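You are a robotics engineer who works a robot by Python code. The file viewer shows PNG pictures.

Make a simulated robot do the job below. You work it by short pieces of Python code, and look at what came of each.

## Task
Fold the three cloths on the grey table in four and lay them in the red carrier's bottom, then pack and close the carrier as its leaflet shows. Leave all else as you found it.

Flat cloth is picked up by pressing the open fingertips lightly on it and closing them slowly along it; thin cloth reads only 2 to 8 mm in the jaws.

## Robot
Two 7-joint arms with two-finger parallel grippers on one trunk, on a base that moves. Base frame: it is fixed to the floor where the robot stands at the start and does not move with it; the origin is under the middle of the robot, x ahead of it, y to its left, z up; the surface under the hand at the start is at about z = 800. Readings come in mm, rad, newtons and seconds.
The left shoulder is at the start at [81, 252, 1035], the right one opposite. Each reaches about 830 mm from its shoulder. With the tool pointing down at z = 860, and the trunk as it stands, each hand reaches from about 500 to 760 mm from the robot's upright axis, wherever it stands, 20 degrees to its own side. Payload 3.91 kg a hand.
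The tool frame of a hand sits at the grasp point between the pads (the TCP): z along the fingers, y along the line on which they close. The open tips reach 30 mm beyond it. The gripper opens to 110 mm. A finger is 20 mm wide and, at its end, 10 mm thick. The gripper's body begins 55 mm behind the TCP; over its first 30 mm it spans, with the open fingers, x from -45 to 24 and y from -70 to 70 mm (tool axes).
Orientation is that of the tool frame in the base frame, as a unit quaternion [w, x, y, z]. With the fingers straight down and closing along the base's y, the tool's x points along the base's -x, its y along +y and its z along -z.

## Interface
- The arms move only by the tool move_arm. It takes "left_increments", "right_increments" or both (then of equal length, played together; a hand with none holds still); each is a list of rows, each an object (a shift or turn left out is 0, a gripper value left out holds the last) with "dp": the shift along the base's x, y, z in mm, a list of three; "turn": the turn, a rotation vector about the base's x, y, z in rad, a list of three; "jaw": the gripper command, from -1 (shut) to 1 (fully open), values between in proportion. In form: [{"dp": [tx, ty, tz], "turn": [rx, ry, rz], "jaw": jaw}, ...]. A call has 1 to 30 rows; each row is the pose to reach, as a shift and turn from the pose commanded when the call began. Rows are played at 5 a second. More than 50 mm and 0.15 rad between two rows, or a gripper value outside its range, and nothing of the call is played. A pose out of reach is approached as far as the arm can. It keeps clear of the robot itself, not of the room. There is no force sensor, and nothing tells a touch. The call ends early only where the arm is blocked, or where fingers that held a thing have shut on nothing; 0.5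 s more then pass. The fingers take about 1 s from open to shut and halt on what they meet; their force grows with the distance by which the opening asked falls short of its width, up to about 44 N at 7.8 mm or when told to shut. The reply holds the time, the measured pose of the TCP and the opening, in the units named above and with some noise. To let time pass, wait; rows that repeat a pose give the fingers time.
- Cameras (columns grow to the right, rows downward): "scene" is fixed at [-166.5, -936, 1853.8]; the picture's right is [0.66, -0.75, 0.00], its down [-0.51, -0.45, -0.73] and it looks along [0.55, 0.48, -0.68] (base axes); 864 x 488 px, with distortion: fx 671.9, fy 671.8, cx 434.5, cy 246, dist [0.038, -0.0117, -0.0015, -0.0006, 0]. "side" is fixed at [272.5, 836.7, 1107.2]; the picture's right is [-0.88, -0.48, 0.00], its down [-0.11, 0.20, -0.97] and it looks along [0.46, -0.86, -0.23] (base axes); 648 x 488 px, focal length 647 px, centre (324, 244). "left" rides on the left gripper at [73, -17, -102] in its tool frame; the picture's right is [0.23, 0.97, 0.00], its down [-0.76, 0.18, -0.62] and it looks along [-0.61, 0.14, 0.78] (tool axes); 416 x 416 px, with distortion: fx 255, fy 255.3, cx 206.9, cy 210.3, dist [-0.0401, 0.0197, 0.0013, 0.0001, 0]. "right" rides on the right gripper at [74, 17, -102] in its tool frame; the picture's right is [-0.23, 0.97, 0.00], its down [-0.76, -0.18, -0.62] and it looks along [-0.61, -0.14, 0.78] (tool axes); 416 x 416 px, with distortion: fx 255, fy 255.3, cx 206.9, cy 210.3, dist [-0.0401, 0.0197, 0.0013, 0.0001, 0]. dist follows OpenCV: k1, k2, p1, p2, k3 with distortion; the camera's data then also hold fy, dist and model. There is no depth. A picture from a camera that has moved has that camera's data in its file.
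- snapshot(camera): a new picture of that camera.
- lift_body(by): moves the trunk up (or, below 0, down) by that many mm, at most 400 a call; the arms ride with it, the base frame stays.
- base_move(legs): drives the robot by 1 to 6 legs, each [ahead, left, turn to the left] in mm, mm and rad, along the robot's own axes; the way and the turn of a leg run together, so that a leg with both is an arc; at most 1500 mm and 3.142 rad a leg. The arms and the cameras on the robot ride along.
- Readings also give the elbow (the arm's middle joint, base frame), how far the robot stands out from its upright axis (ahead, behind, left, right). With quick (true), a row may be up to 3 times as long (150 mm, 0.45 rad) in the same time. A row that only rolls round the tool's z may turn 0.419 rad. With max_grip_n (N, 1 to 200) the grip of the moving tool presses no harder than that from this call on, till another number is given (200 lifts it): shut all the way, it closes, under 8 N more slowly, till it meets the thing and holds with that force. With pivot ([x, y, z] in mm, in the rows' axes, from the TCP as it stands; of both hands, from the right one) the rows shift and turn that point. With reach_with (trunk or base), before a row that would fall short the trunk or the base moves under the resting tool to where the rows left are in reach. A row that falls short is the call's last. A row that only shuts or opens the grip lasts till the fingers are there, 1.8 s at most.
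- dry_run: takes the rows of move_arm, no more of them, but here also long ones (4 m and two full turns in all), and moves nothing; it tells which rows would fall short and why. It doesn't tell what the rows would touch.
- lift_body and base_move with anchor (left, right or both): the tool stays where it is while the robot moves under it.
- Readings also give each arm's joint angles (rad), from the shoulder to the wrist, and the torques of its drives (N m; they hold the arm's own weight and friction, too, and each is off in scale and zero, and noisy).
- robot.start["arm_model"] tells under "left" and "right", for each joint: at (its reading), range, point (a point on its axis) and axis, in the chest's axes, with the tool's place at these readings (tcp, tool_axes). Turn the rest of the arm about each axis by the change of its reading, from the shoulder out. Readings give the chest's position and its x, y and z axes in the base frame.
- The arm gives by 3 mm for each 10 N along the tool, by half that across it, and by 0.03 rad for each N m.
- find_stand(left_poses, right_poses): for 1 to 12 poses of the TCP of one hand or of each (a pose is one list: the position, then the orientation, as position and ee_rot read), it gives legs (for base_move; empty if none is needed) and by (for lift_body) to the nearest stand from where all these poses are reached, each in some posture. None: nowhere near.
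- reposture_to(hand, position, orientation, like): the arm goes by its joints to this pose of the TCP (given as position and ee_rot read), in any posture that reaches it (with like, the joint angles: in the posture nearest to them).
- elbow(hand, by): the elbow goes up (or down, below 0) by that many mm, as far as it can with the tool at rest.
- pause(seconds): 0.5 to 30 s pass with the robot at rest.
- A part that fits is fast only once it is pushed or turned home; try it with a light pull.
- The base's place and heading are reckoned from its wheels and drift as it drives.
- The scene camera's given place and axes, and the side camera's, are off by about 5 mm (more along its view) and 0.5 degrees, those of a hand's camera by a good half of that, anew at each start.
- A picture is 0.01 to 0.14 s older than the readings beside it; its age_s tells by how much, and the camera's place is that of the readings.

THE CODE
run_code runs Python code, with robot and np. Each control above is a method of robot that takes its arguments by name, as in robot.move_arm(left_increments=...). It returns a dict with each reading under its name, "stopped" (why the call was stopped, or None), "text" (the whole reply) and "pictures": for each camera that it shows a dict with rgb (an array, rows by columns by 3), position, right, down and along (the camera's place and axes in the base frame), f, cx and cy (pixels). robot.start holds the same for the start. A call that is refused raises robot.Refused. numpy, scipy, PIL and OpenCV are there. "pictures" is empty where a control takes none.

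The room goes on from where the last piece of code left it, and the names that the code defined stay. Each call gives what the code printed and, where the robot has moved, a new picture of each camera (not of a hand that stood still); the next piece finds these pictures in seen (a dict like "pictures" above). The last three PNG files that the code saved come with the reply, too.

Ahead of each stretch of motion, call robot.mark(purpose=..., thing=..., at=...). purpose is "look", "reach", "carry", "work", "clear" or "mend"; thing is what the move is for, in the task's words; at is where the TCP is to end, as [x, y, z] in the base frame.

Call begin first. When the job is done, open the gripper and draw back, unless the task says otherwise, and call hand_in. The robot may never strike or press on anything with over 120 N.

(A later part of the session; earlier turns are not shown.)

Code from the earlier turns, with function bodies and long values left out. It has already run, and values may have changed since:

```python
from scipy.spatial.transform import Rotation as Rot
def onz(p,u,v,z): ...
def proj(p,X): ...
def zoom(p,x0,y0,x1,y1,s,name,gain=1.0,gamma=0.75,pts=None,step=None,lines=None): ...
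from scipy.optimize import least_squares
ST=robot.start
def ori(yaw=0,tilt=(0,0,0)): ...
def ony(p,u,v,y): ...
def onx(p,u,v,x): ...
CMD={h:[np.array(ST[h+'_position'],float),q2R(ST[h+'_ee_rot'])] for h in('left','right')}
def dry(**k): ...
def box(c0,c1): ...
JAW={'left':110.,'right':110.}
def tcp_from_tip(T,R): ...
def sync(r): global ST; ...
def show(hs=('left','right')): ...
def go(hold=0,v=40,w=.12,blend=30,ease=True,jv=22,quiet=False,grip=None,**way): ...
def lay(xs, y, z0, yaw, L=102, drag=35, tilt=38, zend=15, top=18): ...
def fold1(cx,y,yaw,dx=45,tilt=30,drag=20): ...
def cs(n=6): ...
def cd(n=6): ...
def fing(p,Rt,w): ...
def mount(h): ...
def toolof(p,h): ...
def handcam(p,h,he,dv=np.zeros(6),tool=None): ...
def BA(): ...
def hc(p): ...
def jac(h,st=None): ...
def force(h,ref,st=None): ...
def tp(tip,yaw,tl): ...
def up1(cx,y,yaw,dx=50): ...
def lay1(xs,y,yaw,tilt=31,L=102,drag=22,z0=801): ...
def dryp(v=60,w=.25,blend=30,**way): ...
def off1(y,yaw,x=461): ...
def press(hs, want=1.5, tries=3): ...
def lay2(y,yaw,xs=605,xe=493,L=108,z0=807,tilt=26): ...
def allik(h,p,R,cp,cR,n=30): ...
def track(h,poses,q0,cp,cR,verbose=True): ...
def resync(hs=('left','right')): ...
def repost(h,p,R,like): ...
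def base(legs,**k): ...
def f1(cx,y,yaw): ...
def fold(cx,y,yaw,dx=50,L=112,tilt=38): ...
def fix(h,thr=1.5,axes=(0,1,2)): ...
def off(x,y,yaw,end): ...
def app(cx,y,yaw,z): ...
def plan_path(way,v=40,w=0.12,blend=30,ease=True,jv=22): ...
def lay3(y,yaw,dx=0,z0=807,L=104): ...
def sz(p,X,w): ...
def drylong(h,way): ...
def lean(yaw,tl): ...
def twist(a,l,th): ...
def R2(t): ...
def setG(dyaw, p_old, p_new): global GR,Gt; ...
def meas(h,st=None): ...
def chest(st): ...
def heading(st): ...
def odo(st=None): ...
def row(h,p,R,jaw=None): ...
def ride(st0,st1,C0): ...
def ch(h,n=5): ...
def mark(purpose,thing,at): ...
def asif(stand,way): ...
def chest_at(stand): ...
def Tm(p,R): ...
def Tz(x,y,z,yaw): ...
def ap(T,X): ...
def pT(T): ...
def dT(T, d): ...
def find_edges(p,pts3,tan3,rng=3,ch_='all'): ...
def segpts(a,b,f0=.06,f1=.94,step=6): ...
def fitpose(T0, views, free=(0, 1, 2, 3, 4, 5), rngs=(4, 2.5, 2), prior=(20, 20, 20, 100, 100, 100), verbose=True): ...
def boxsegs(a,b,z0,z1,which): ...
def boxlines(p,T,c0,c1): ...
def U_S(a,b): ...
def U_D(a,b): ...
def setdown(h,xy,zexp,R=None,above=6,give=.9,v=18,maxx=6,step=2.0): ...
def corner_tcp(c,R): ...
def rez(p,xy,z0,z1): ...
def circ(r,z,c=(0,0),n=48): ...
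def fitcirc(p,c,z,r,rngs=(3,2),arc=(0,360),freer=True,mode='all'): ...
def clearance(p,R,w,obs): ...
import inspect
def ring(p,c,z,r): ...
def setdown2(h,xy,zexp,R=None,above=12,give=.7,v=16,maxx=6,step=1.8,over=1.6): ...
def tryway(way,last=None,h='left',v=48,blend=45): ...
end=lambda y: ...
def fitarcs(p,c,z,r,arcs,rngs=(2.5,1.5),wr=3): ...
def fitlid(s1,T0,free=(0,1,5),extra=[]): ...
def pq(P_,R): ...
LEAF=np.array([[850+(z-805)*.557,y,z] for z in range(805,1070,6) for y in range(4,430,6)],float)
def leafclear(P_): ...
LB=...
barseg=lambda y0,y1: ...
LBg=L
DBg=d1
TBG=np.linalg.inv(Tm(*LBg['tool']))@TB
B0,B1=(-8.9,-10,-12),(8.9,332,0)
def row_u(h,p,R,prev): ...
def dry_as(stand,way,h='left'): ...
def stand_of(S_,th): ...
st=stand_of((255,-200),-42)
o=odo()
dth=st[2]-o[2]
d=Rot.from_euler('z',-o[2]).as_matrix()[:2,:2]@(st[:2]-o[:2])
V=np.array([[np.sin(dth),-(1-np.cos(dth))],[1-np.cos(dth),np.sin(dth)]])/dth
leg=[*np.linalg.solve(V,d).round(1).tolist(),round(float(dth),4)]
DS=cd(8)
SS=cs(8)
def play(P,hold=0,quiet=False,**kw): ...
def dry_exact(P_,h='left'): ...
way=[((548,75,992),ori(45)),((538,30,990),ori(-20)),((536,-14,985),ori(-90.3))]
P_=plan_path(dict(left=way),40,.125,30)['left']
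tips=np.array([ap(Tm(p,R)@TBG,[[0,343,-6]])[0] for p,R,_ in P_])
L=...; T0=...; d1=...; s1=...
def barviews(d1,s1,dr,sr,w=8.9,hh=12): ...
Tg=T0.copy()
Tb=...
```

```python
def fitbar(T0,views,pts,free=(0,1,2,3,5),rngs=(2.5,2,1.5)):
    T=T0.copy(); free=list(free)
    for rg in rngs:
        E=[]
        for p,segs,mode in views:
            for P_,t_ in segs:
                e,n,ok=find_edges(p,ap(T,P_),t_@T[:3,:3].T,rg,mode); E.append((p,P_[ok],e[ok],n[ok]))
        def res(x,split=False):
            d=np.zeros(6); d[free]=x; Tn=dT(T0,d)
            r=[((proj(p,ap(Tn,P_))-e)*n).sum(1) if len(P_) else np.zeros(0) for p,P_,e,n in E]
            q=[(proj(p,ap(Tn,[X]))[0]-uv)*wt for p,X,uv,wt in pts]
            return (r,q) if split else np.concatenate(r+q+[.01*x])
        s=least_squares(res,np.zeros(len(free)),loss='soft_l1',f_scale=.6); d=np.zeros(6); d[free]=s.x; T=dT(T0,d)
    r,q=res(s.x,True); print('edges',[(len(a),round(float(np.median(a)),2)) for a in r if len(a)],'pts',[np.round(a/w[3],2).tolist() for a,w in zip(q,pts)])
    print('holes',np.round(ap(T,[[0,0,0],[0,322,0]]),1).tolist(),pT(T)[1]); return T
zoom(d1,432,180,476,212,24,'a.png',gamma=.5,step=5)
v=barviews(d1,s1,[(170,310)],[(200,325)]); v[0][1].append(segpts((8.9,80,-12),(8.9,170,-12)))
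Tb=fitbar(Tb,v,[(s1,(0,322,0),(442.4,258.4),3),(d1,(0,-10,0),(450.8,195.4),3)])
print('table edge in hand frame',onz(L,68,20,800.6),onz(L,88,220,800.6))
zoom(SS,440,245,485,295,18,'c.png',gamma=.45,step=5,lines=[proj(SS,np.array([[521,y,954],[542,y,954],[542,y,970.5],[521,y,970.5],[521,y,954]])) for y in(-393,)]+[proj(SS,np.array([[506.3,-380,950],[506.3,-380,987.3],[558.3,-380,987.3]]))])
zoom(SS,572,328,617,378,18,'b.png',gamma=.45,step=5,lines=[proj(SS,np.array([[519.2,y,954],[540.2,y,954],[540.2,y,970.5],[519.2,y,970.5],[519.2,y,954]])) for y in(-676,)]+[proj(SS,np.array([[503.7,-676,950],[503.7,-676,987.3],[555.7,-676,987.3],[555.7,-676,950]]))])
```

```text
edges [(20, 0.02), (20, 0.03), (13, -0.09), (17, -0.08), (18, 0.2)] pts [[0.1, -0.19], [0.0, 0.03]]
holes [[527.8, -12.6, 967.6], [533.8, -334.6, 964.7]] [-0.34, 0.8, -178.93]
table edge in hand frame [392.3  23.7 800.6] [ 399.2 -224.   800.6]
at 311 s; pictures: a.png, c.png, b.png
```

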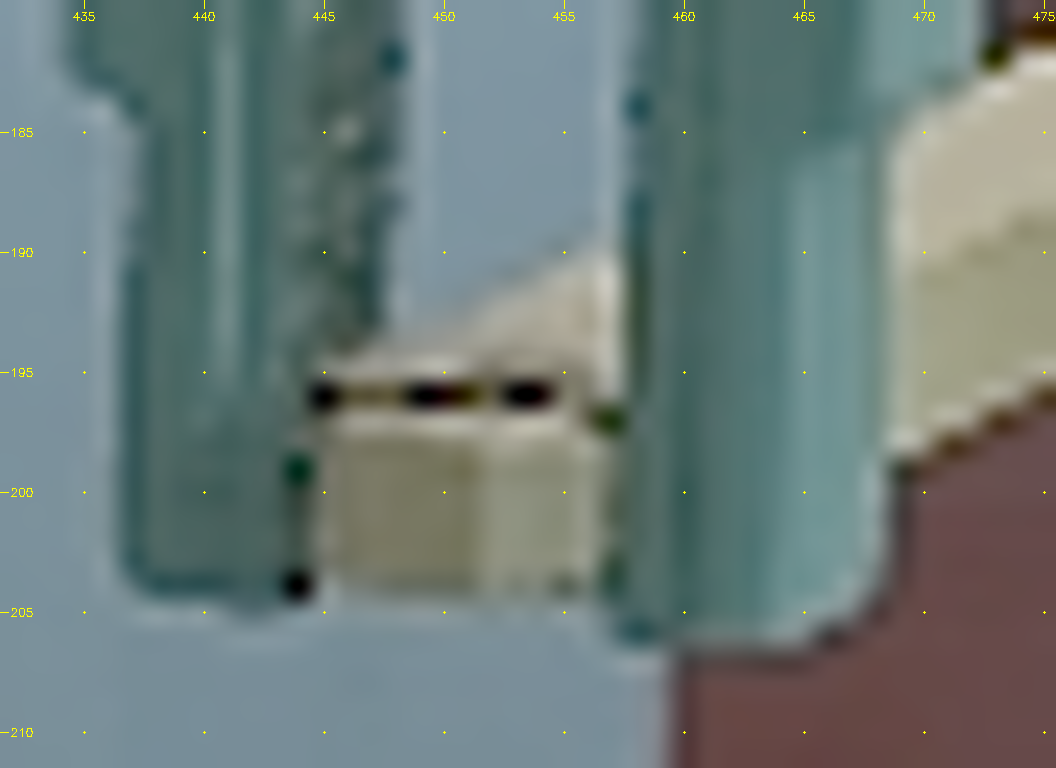

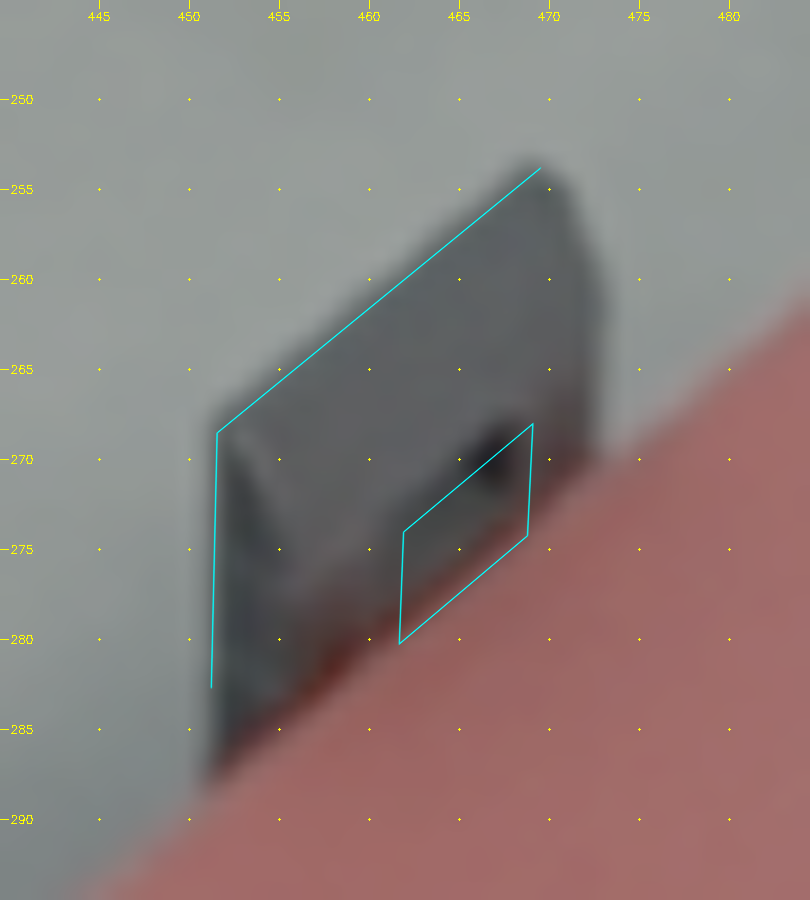

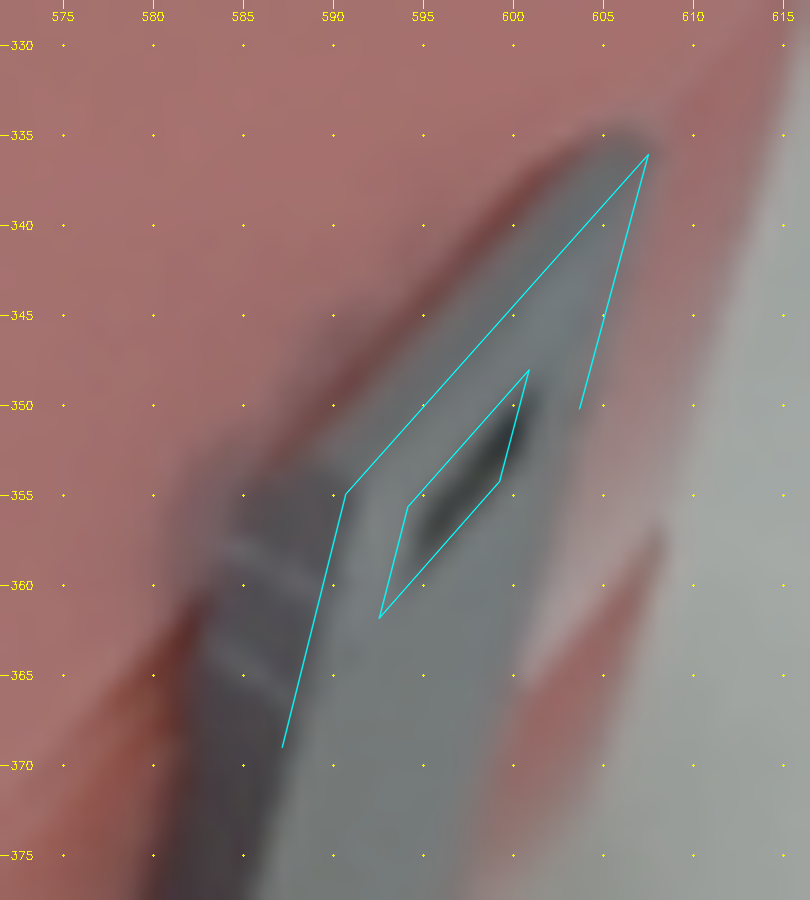

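```python
print('table edge fixed',onz(s1,356,331.5,800.6),onz(s1,565,476.5,800.6))
setG(0.9,T0[:3,3],Tb[:3,3])
L=hc(ch('left',2)); T0=Tm(*L['tool'])@TBG; print(pT(T0))
TBF=np.linalg.inv(Tm(*meas('left')))@Tb   # bar in the told tool frame, as the fixed cameras see it
Rn=Rot.from_rotvec(np.radians([-.5,0,-1.4])).as_matrix()@CMD['left'][1]
pn=CMD['left'][0]+[534.2-527.8,-18,0]
mark('work','bar',(532,-366,983))
go(left=[(pn,Rn)],v=7)
d1=cd(8); s1=cs(8); Tp=Tm(*meas('left'))@TBF; print('pred',np.round(ap(Tp,[[0,0,0],[0,322,0]]),1).tolist())
v=barviews(d1,s1,[(170,290)],[(190,315)]); v[0][1].append(segpts((8.9,80,-12),(8.9,170,-12)))
Tb=fitbar(Tp,v,[],free=(0,2,3,5))
zoom(d1,430,140,560,220,9,'b.png',gamma=.55,lines=boxlines(d1,Tb,B0,B1))
zoom(s1,390,210,490,300,10,'c.png',gamma=.6,lines=boxlines(s1,Tb,B0,B1),pts=proj(s1,ap(Tb,[[0,322,0]])))
```

```text
table edge fixed [ 385.9 -232.4  800.6] [ 399.9 -723.6  800.6]
([527.8, -12.6, 968.7], [-0.34, -0.07, -179.08])
rows 4 clock 312.3 chest [64.4, -382.0, 1141.9]
left at [535.1 -28.1 983. ] err [-0.2 -0.8 -2. ] rot err(mrad) [-6.9  1.   6.7] open 17.3 q [1.74, 2.35, -1.34, 2.23, 1.76, -1.44, -0.97] tq [-5.05, 4.71, 7.45, -1.78, -0.22, 0.15, -0.05]
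pred [[534.1, -30.7, 967.4], [531.9, -352.6, 970.0]]
edges [(17, -0.03), (17, 0.02), (13, 0.01), (18, -0.19), (18, 0.16)] pts []
holes [[535.9, -30.7, 967.1], [532.2, -352.6, 970.1]] [0.29, 0.84, 179.35]
at 312 s; pictures: scene, left, side, b.png, c.png
```

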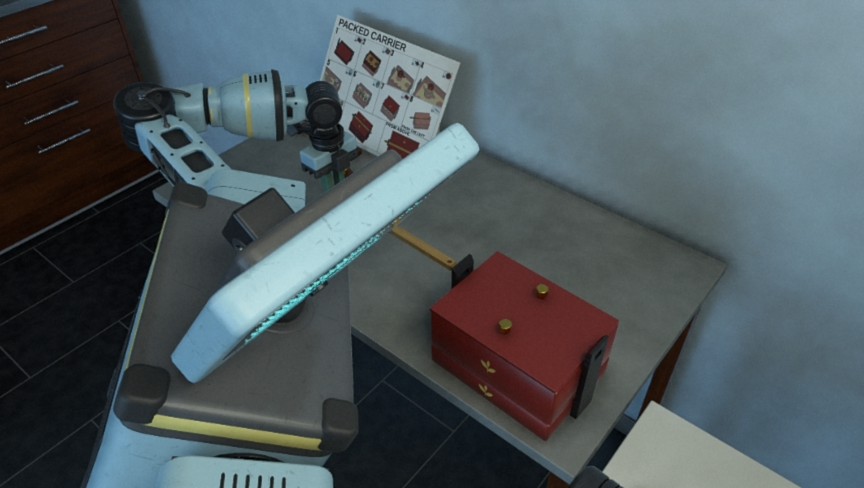

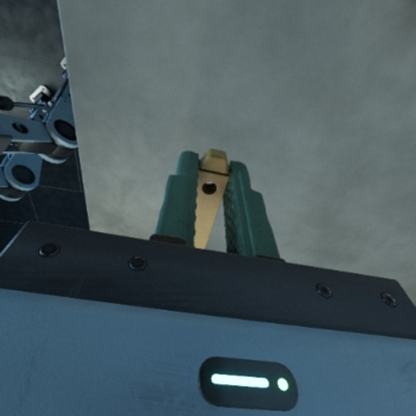

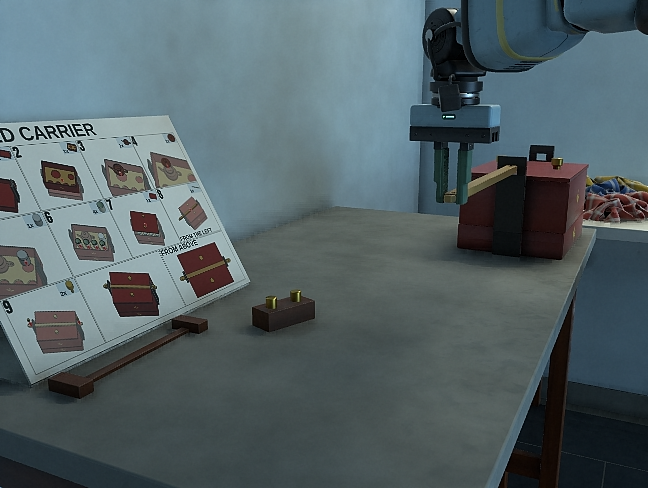

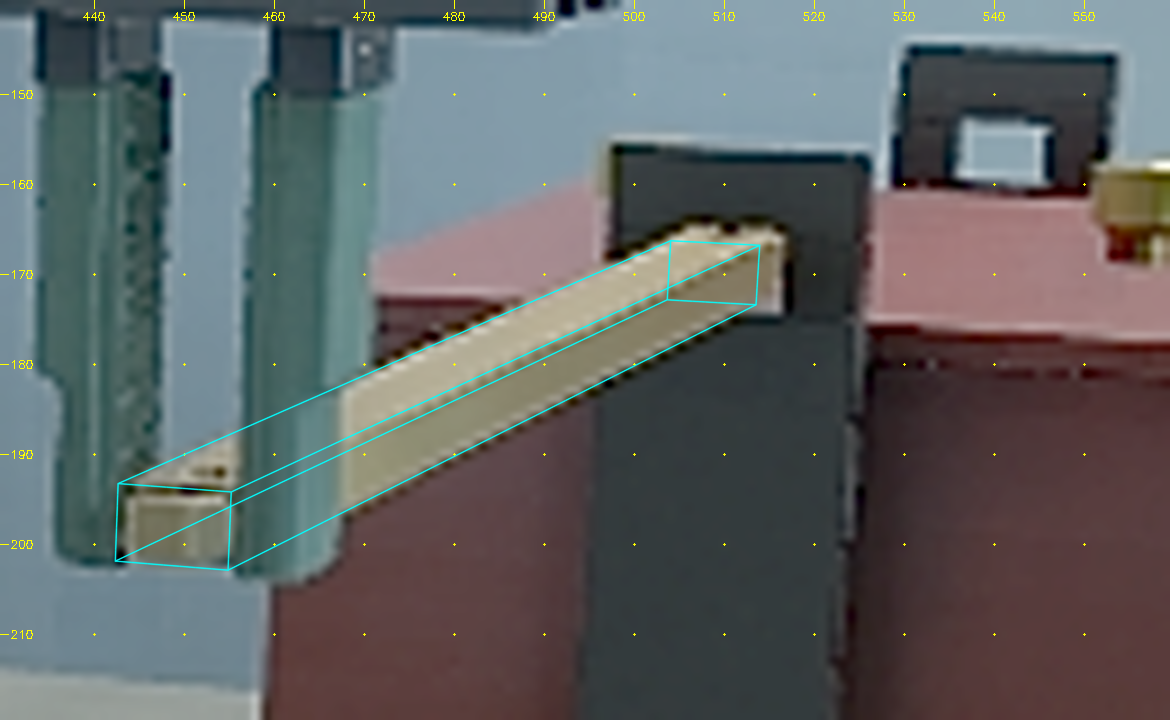

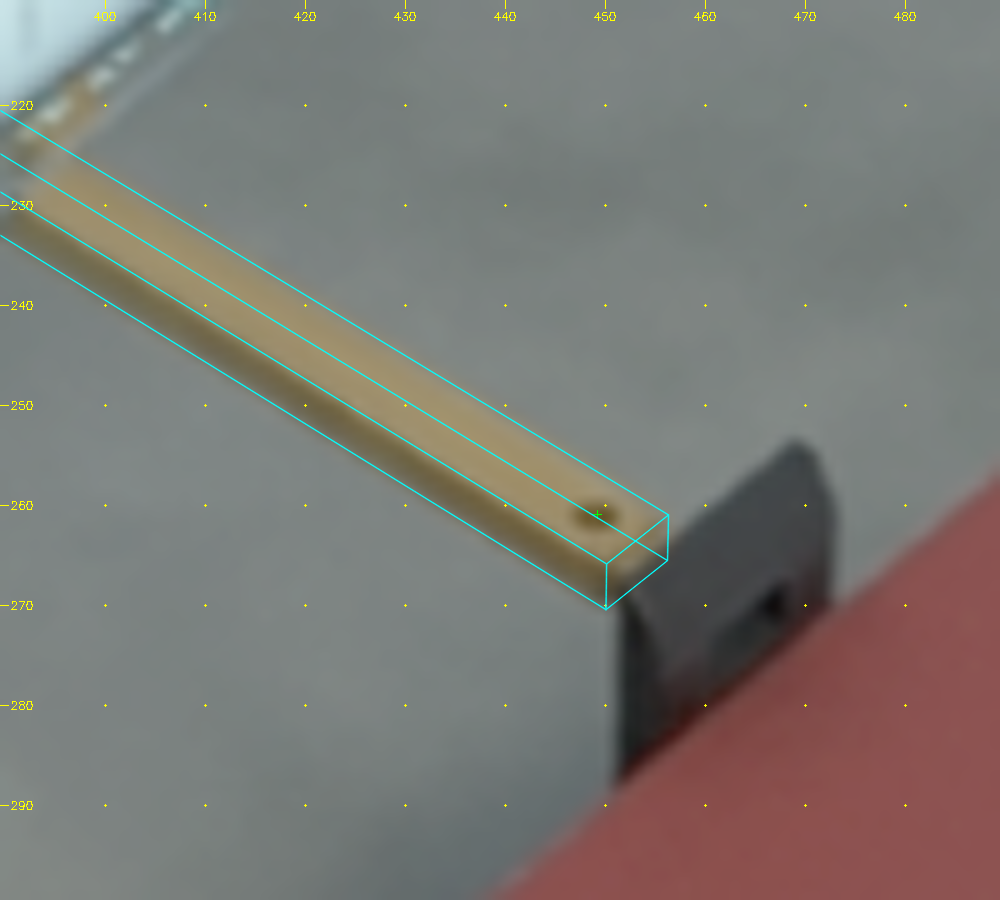

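```python
STa=ST
Rn=Rot.from_rotvec(np.radians([.2,0,0])).as_matrix()@CMD['left'][1]
p=CMD['left'][0].copy()
go(left=[(p+[-.3,-5,-1.3],Rn,None,5),(p+[-.6,-32,-1.3],None,None,6),(p+[-1,-75,-1.3],None,None,10)],blend=3)
print(force('left',STa))
d1=cd(8); s1=cs(8); Tp=Tm(*meas('left'))@TBF; print('pred',np.round(ap(Tp,[[0,0,0],[0,322,0]]),1).tolist())
v=barviews(d1,s1,[(150,235)],[(110,240)]); v[0][1].append(segpts((8.9,80,-12),(8.9,150,-12)))
Tb=fitbar(Tp,v,[],free=(0,2,3,5))
zoom(d1,440,140,570,220,9,'b.png',gamma=.55,lines=boxlines(d1,Tb,B0,B1))
zoom(s1,400,210,520,310,9,'c.png',gamma=.6,lines=boxlines(s1,Tb,B0,B1),pts=proj(s1,ap(Tb,[[0,322,0]])))
```

```text
rows 11 clock 315.0 chest [64.6, -381.0, 1141.7]
left at [533.8 -99.3 981.7] err [-0.5  3.1 -2. ] rot err(mrad) [1.  1.2 6.7] open 17.3 q [1.69, 2.2, -1.24, 2.35, 1.75, -1.46, -0.69] tq [-1.92, 1.54, 8.12, -0.1, 1.03, 1.31, -0.16]
(array([-0.7, 10.9, -2.5]), -2.5)
pred [[532.8, -101.7, 966.1], [530.6, -423.6, 965.1]]
edges [(12, 0.09), (12, 0.02), (10, -0.07), (19, -0.19), (19, 0.17)] pts []
holes [[534.6, -101.7, 964.6], [531.0, -423.6, 968.9]] [0.31, 1.2, 179.35]
at 315 s; pictures: scene, left, side, b.png, c.png
```

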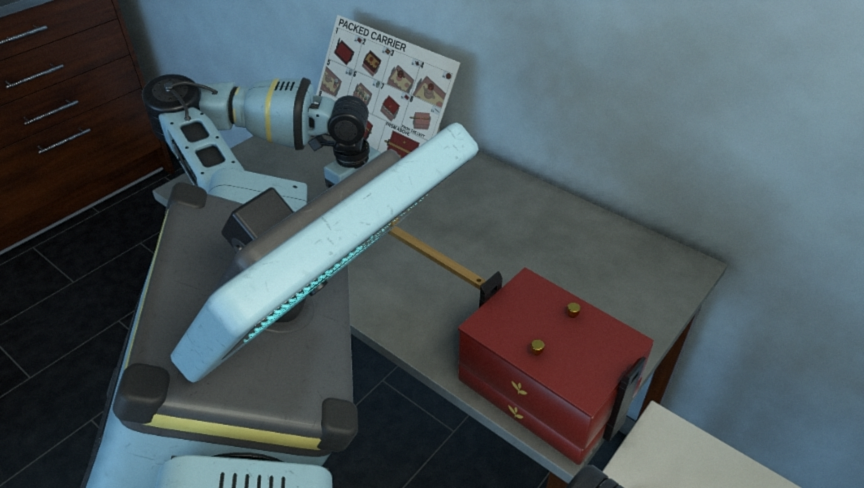

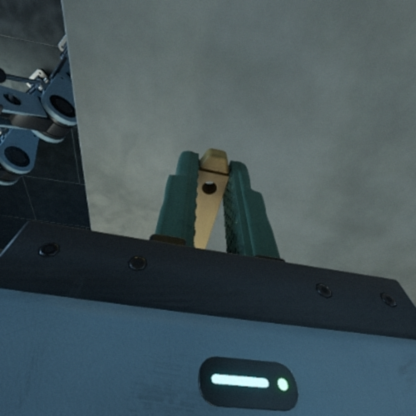

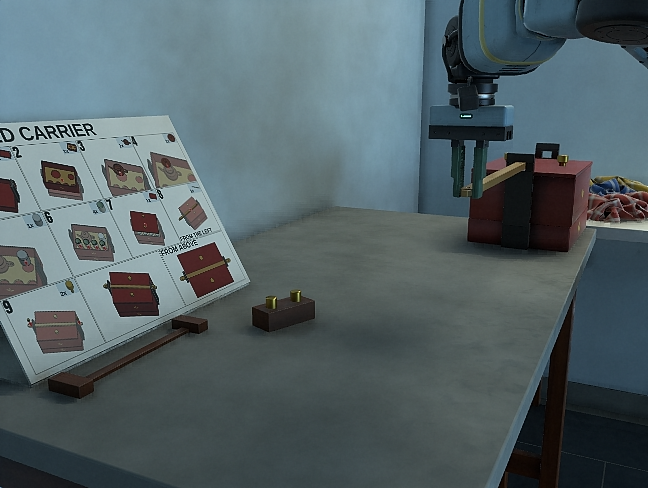

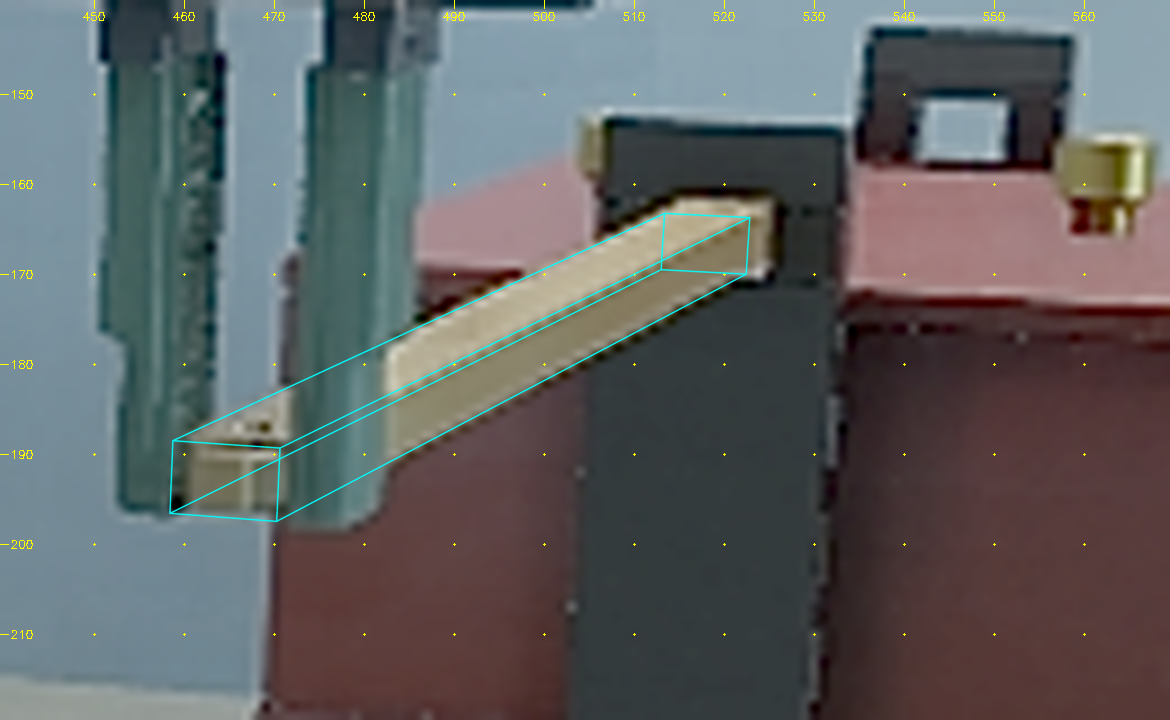

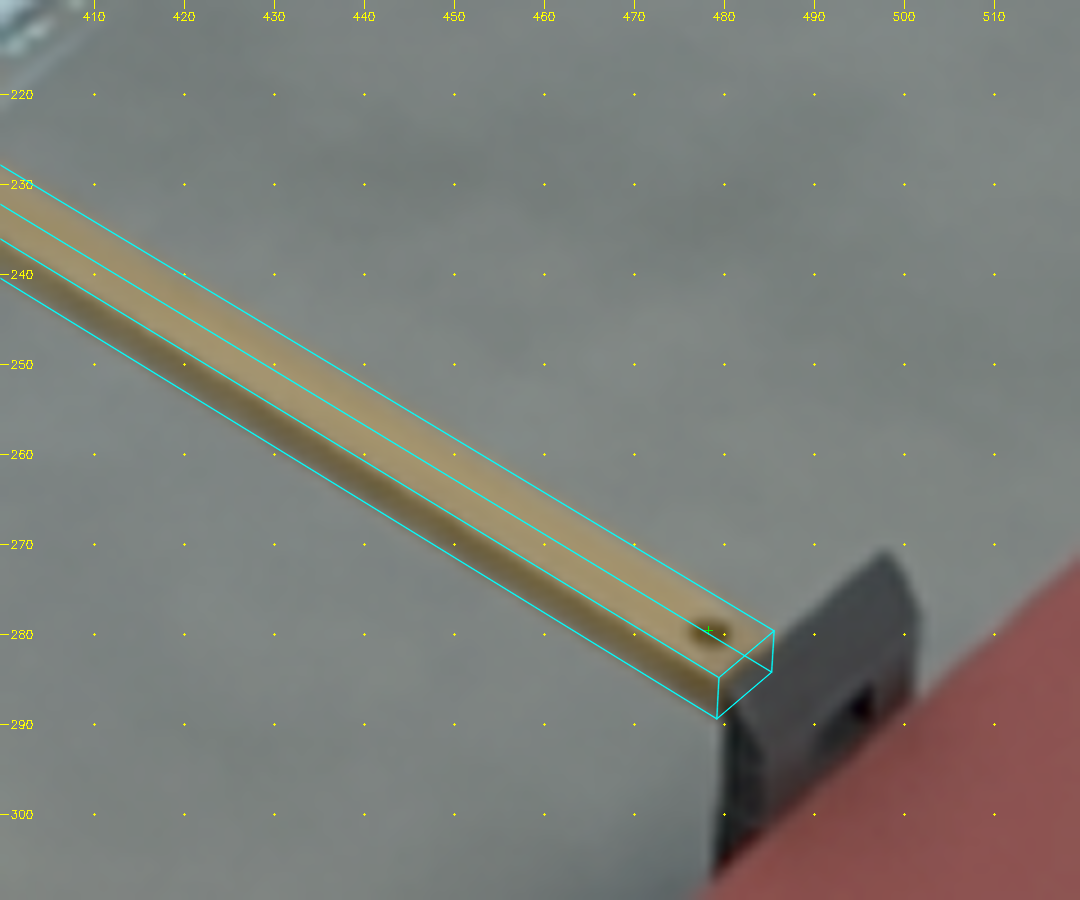

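```python
dP=d1; sP=s1; TbP=Tb
zoom(s1,520,290,600,370,11,'a.png',gamma=.6)
print('knobs before',onz(SS,504.7,323.5,974.5),onz(SS,541.8,288.3,974.5))
TLid0=fitpose(Tz(531.3,-527,952,0),[(SS,boxsegs(99.2,134,-7,0,[('tf',.03,.97),('tl',.03,.25),('tl',.68,.95)]),'red')],free=(0,1,5),rngs=(2.5,2))
TLid=fitpose(Tz(531.3,-595,952,0),[(s1,boxsegs(99.2,134,-7,0,[('tf',.03,.97),('tl',.03,.25),('tl',.68,.95)]),'red')],free=(0,1,5),rngs=(5,2.5,2))
zoom(d1,498,146,540,180,26,'b.png',gamma=.5,step=5)
zoom(s1,440,250,680,480,4.5,'c.png',gamma=.6,lines=boxlines(s1,TLid,(-99.2,-134,-151.4),(99.2,134,0)))
print('table right edge',onz(s1,724,265,800.6),onz(s1,570,480,800.6))
```

```text
knobs before [ 474.6 -526.4  974.5] [ 585.  -526.5  974.5]
fit ([530.8, -525.8, 952.0], [0.0, 0.0, -0.15]) shift [-0.5  1.2  0.   0.   0.  -2.6] edge residuals [(41, -0.0), (7, 0.05), (8, -0.03)]
fit ([530.1, -592.9, 952.0], [0.0, 0.0, 0.01]) shift [-1.2  2.1  0.   0.   0.   0.1] edge residuals [(41, -0.01), (7, 0.2), (8, -0.13)]
table right edge [1059.1 -708.2  800.6] [ 400.1 -733.3  800.6]
at 315 s; pictures: a.png, b.png, c.png
```

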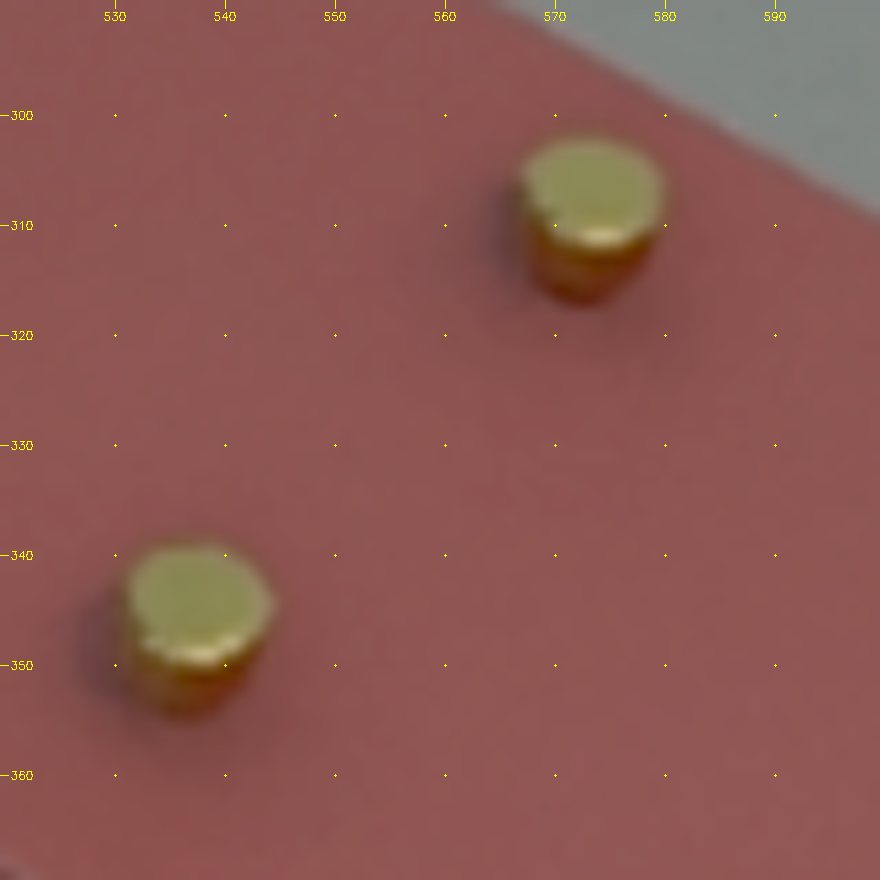

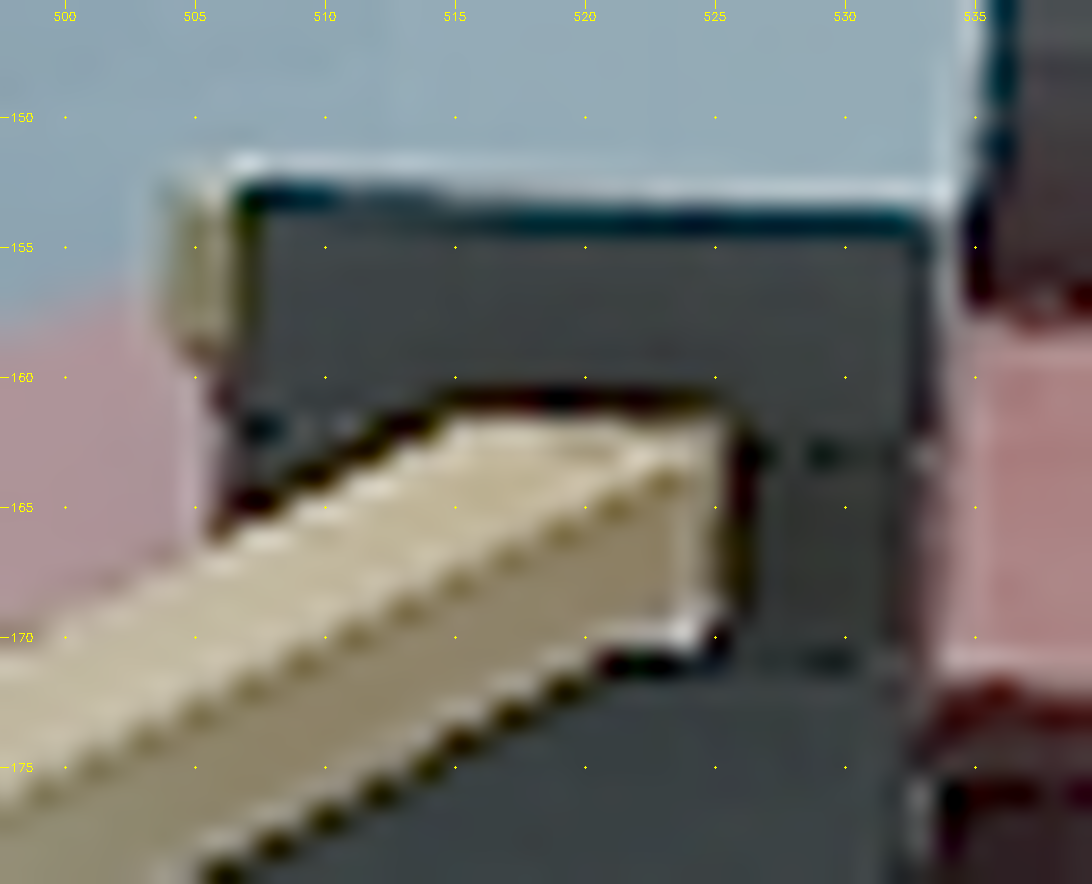

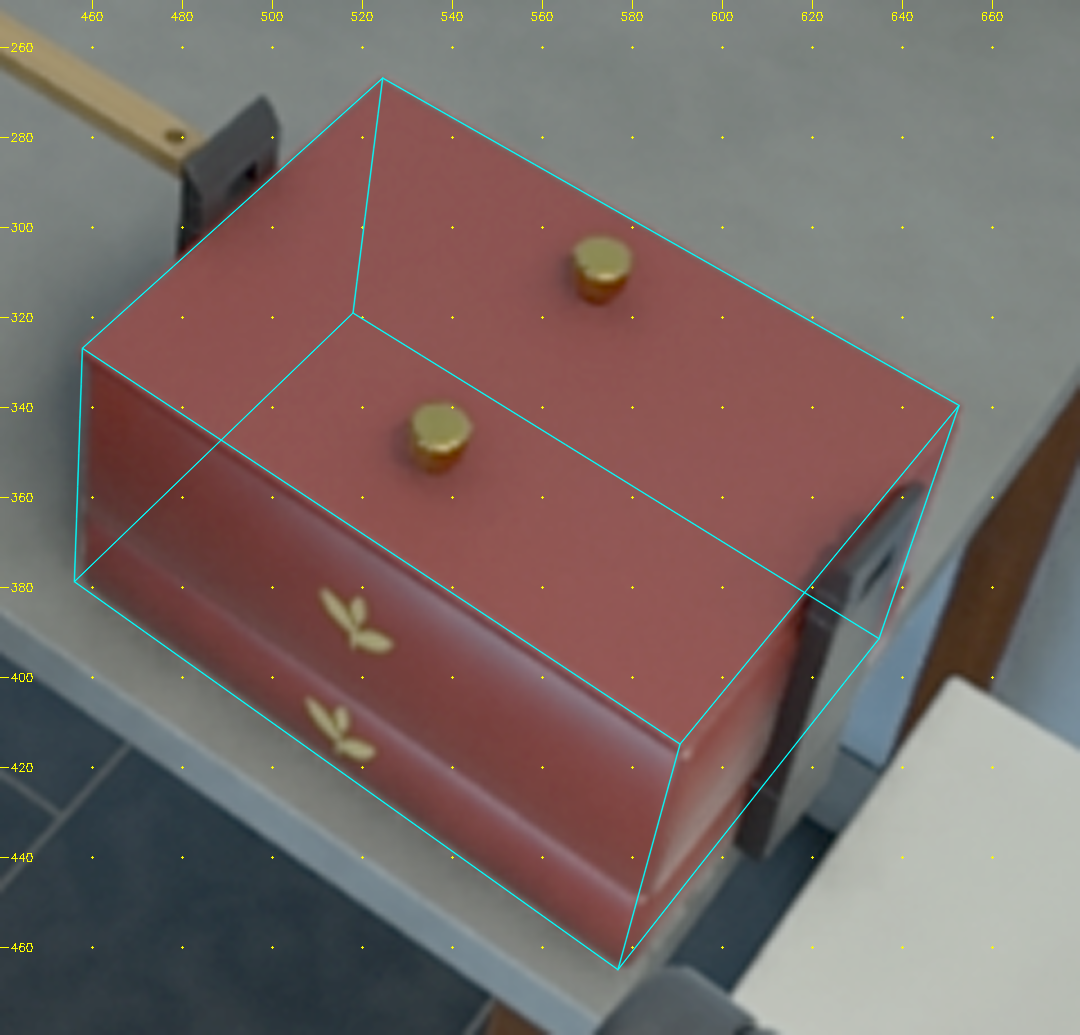

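```python
zoom(LB,180,105,225,160,18,'a.png',gamma=.7,step=5)
zoom(LBg,190,138,240,198,16,'b.png',gamma=.6,step=5)
zoom(DBg,0,380,45,418,22,'c.png',gamma=.6,step=5)
```

```text
at 315 s; pictures: a.png, b.png, c.png
```

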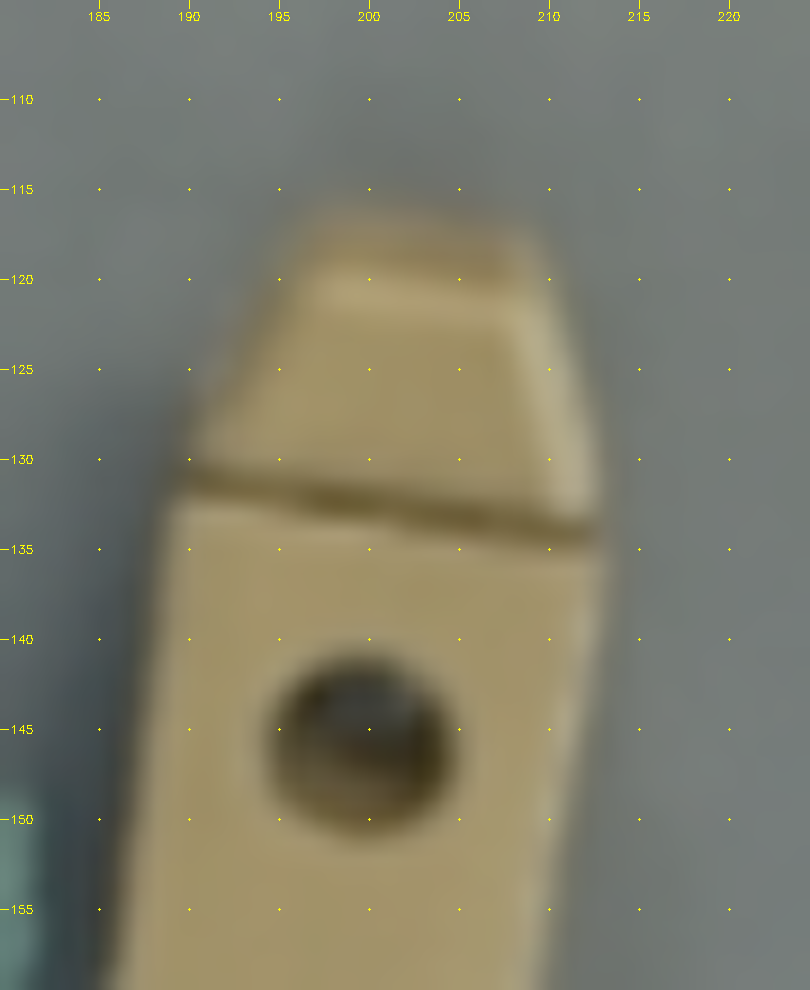

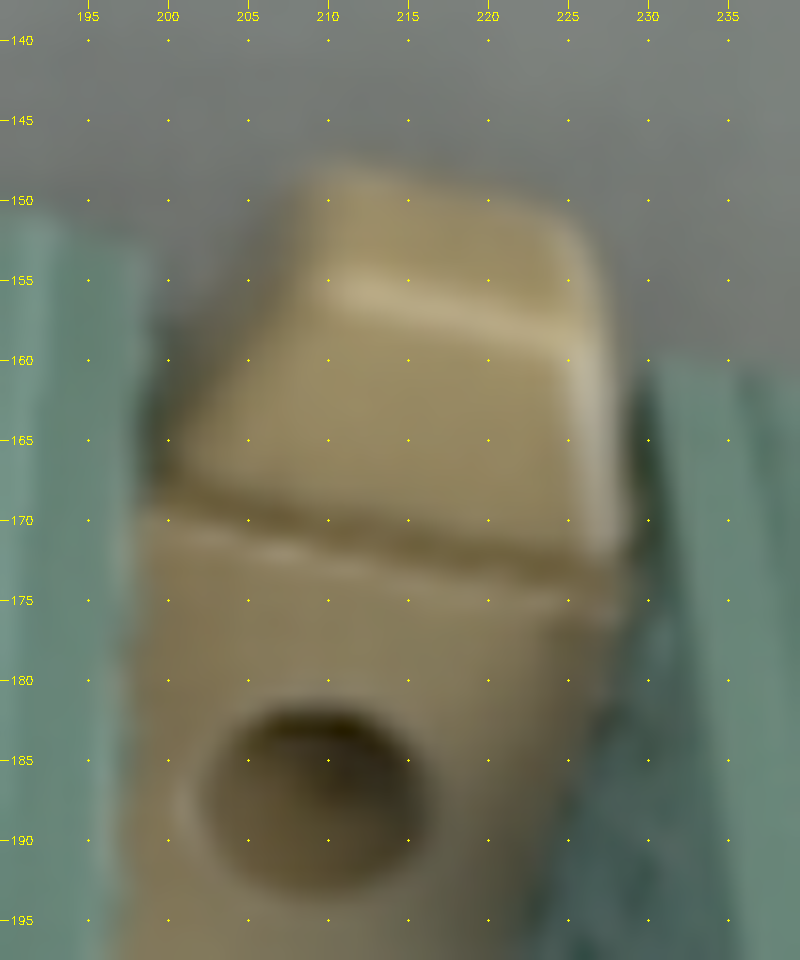

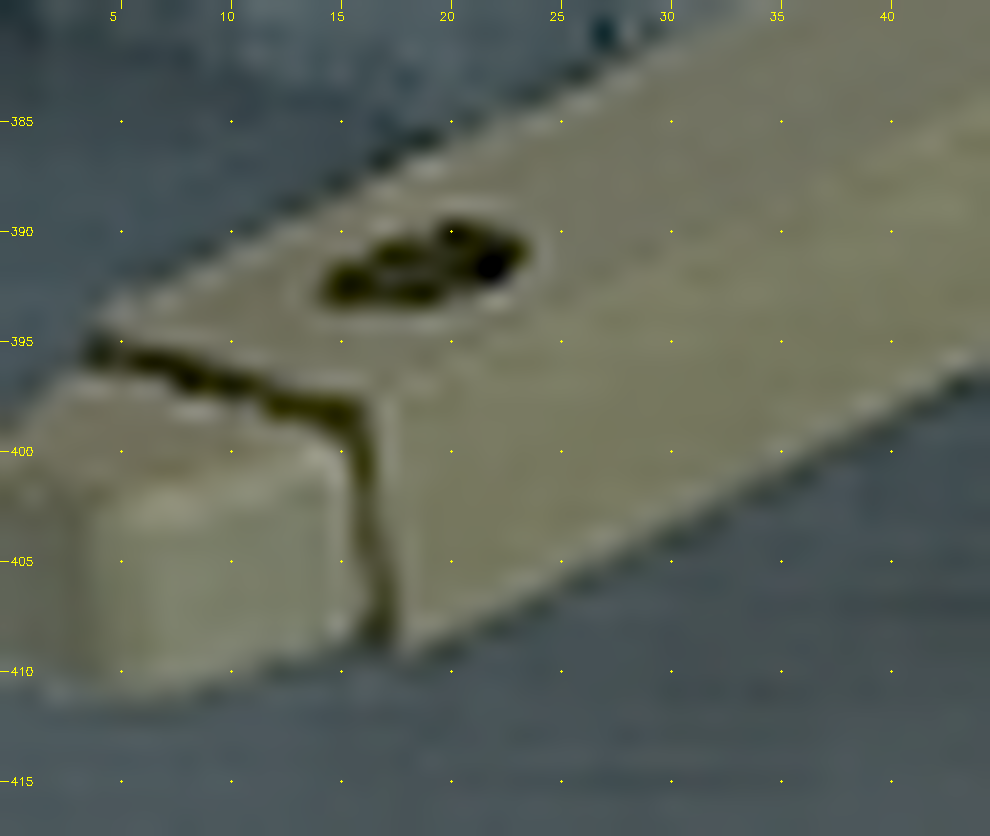

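```python
mark('mend','bar',(534,-92,982))
p=CMD['left'][0].copy()
go(left=[(p+[0,10,0],None)],v=5)
print(force('left',STa)); STa=ST
d1=cd(12); s1=cs(10); Tp=Tm(*meas('left'))@TBF; print('pred',np.round(ap(Tp,[[0,0,0],[0,322,0]]),1).tolist())
v=barviews(d1,s1,[(170,300)],[(130,320)]); v[0][1].append(segpts((8.9,80,-12),(8.9,170,-12)))
Tb=fitbar(Tp,v,[],free=(0,2,3,5))
SLOT=lambda yc,xc,p:proj(p,np.array([[xc-11,yc,953.5],[xc+11,yc,953.5],[xc+11,yc,969.5],[xc-11,yc,969.5],[xc-11,yc,953.5]]))
zoom(d1,498,146,540,180,26,'b.png',gamma=.5,step=5,lines=boxlines(d1,Tb,B0,B1)+[SLOT(-447,531.5,d1)])
zoom(d1,498,146,540,180,26,'a.png',gamma=.5,step=5)
zoom(s1,440,250,520,310,13,'c.png',gamma=.6,lines=boxlines(s1,Tb,B0,B1),pts=proj(s1,ap(Tb,[[0,322,0]])))
```

```text
rows 2 clock 315.8 chest [64.6, -382.1, 1141.8]
left at [534.2 -92.9 982. ] err [-0.  -0.6 -1.7] rot err(mrad) [-3.3  2.5 -0.4] open 17.3 q [1.7, 2.22, -1.25, 2.34, 1.76, -1.45, -0.73] tq [-3.0, 5.17, 6.96, -2.1, -0.17, 0.07, -0.17]
(array([-0.3, -0.2, -1.9]), -2.2)
pred [[533.2, -95.4, 966.4], [528.7, -417.3, 966.7]]
edges [(19, 0.01), (19, -0.0), (13, 0.01), (27, -0.2), (27, 0.16)] pts []
holes [[535.0, -95.4, 965.1], [529.2, -417.3, 971.3]] [0.42, 1.72, 178.94]
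at 316 s; pictures: scene, left, side, b.png, a.png, c.png
```

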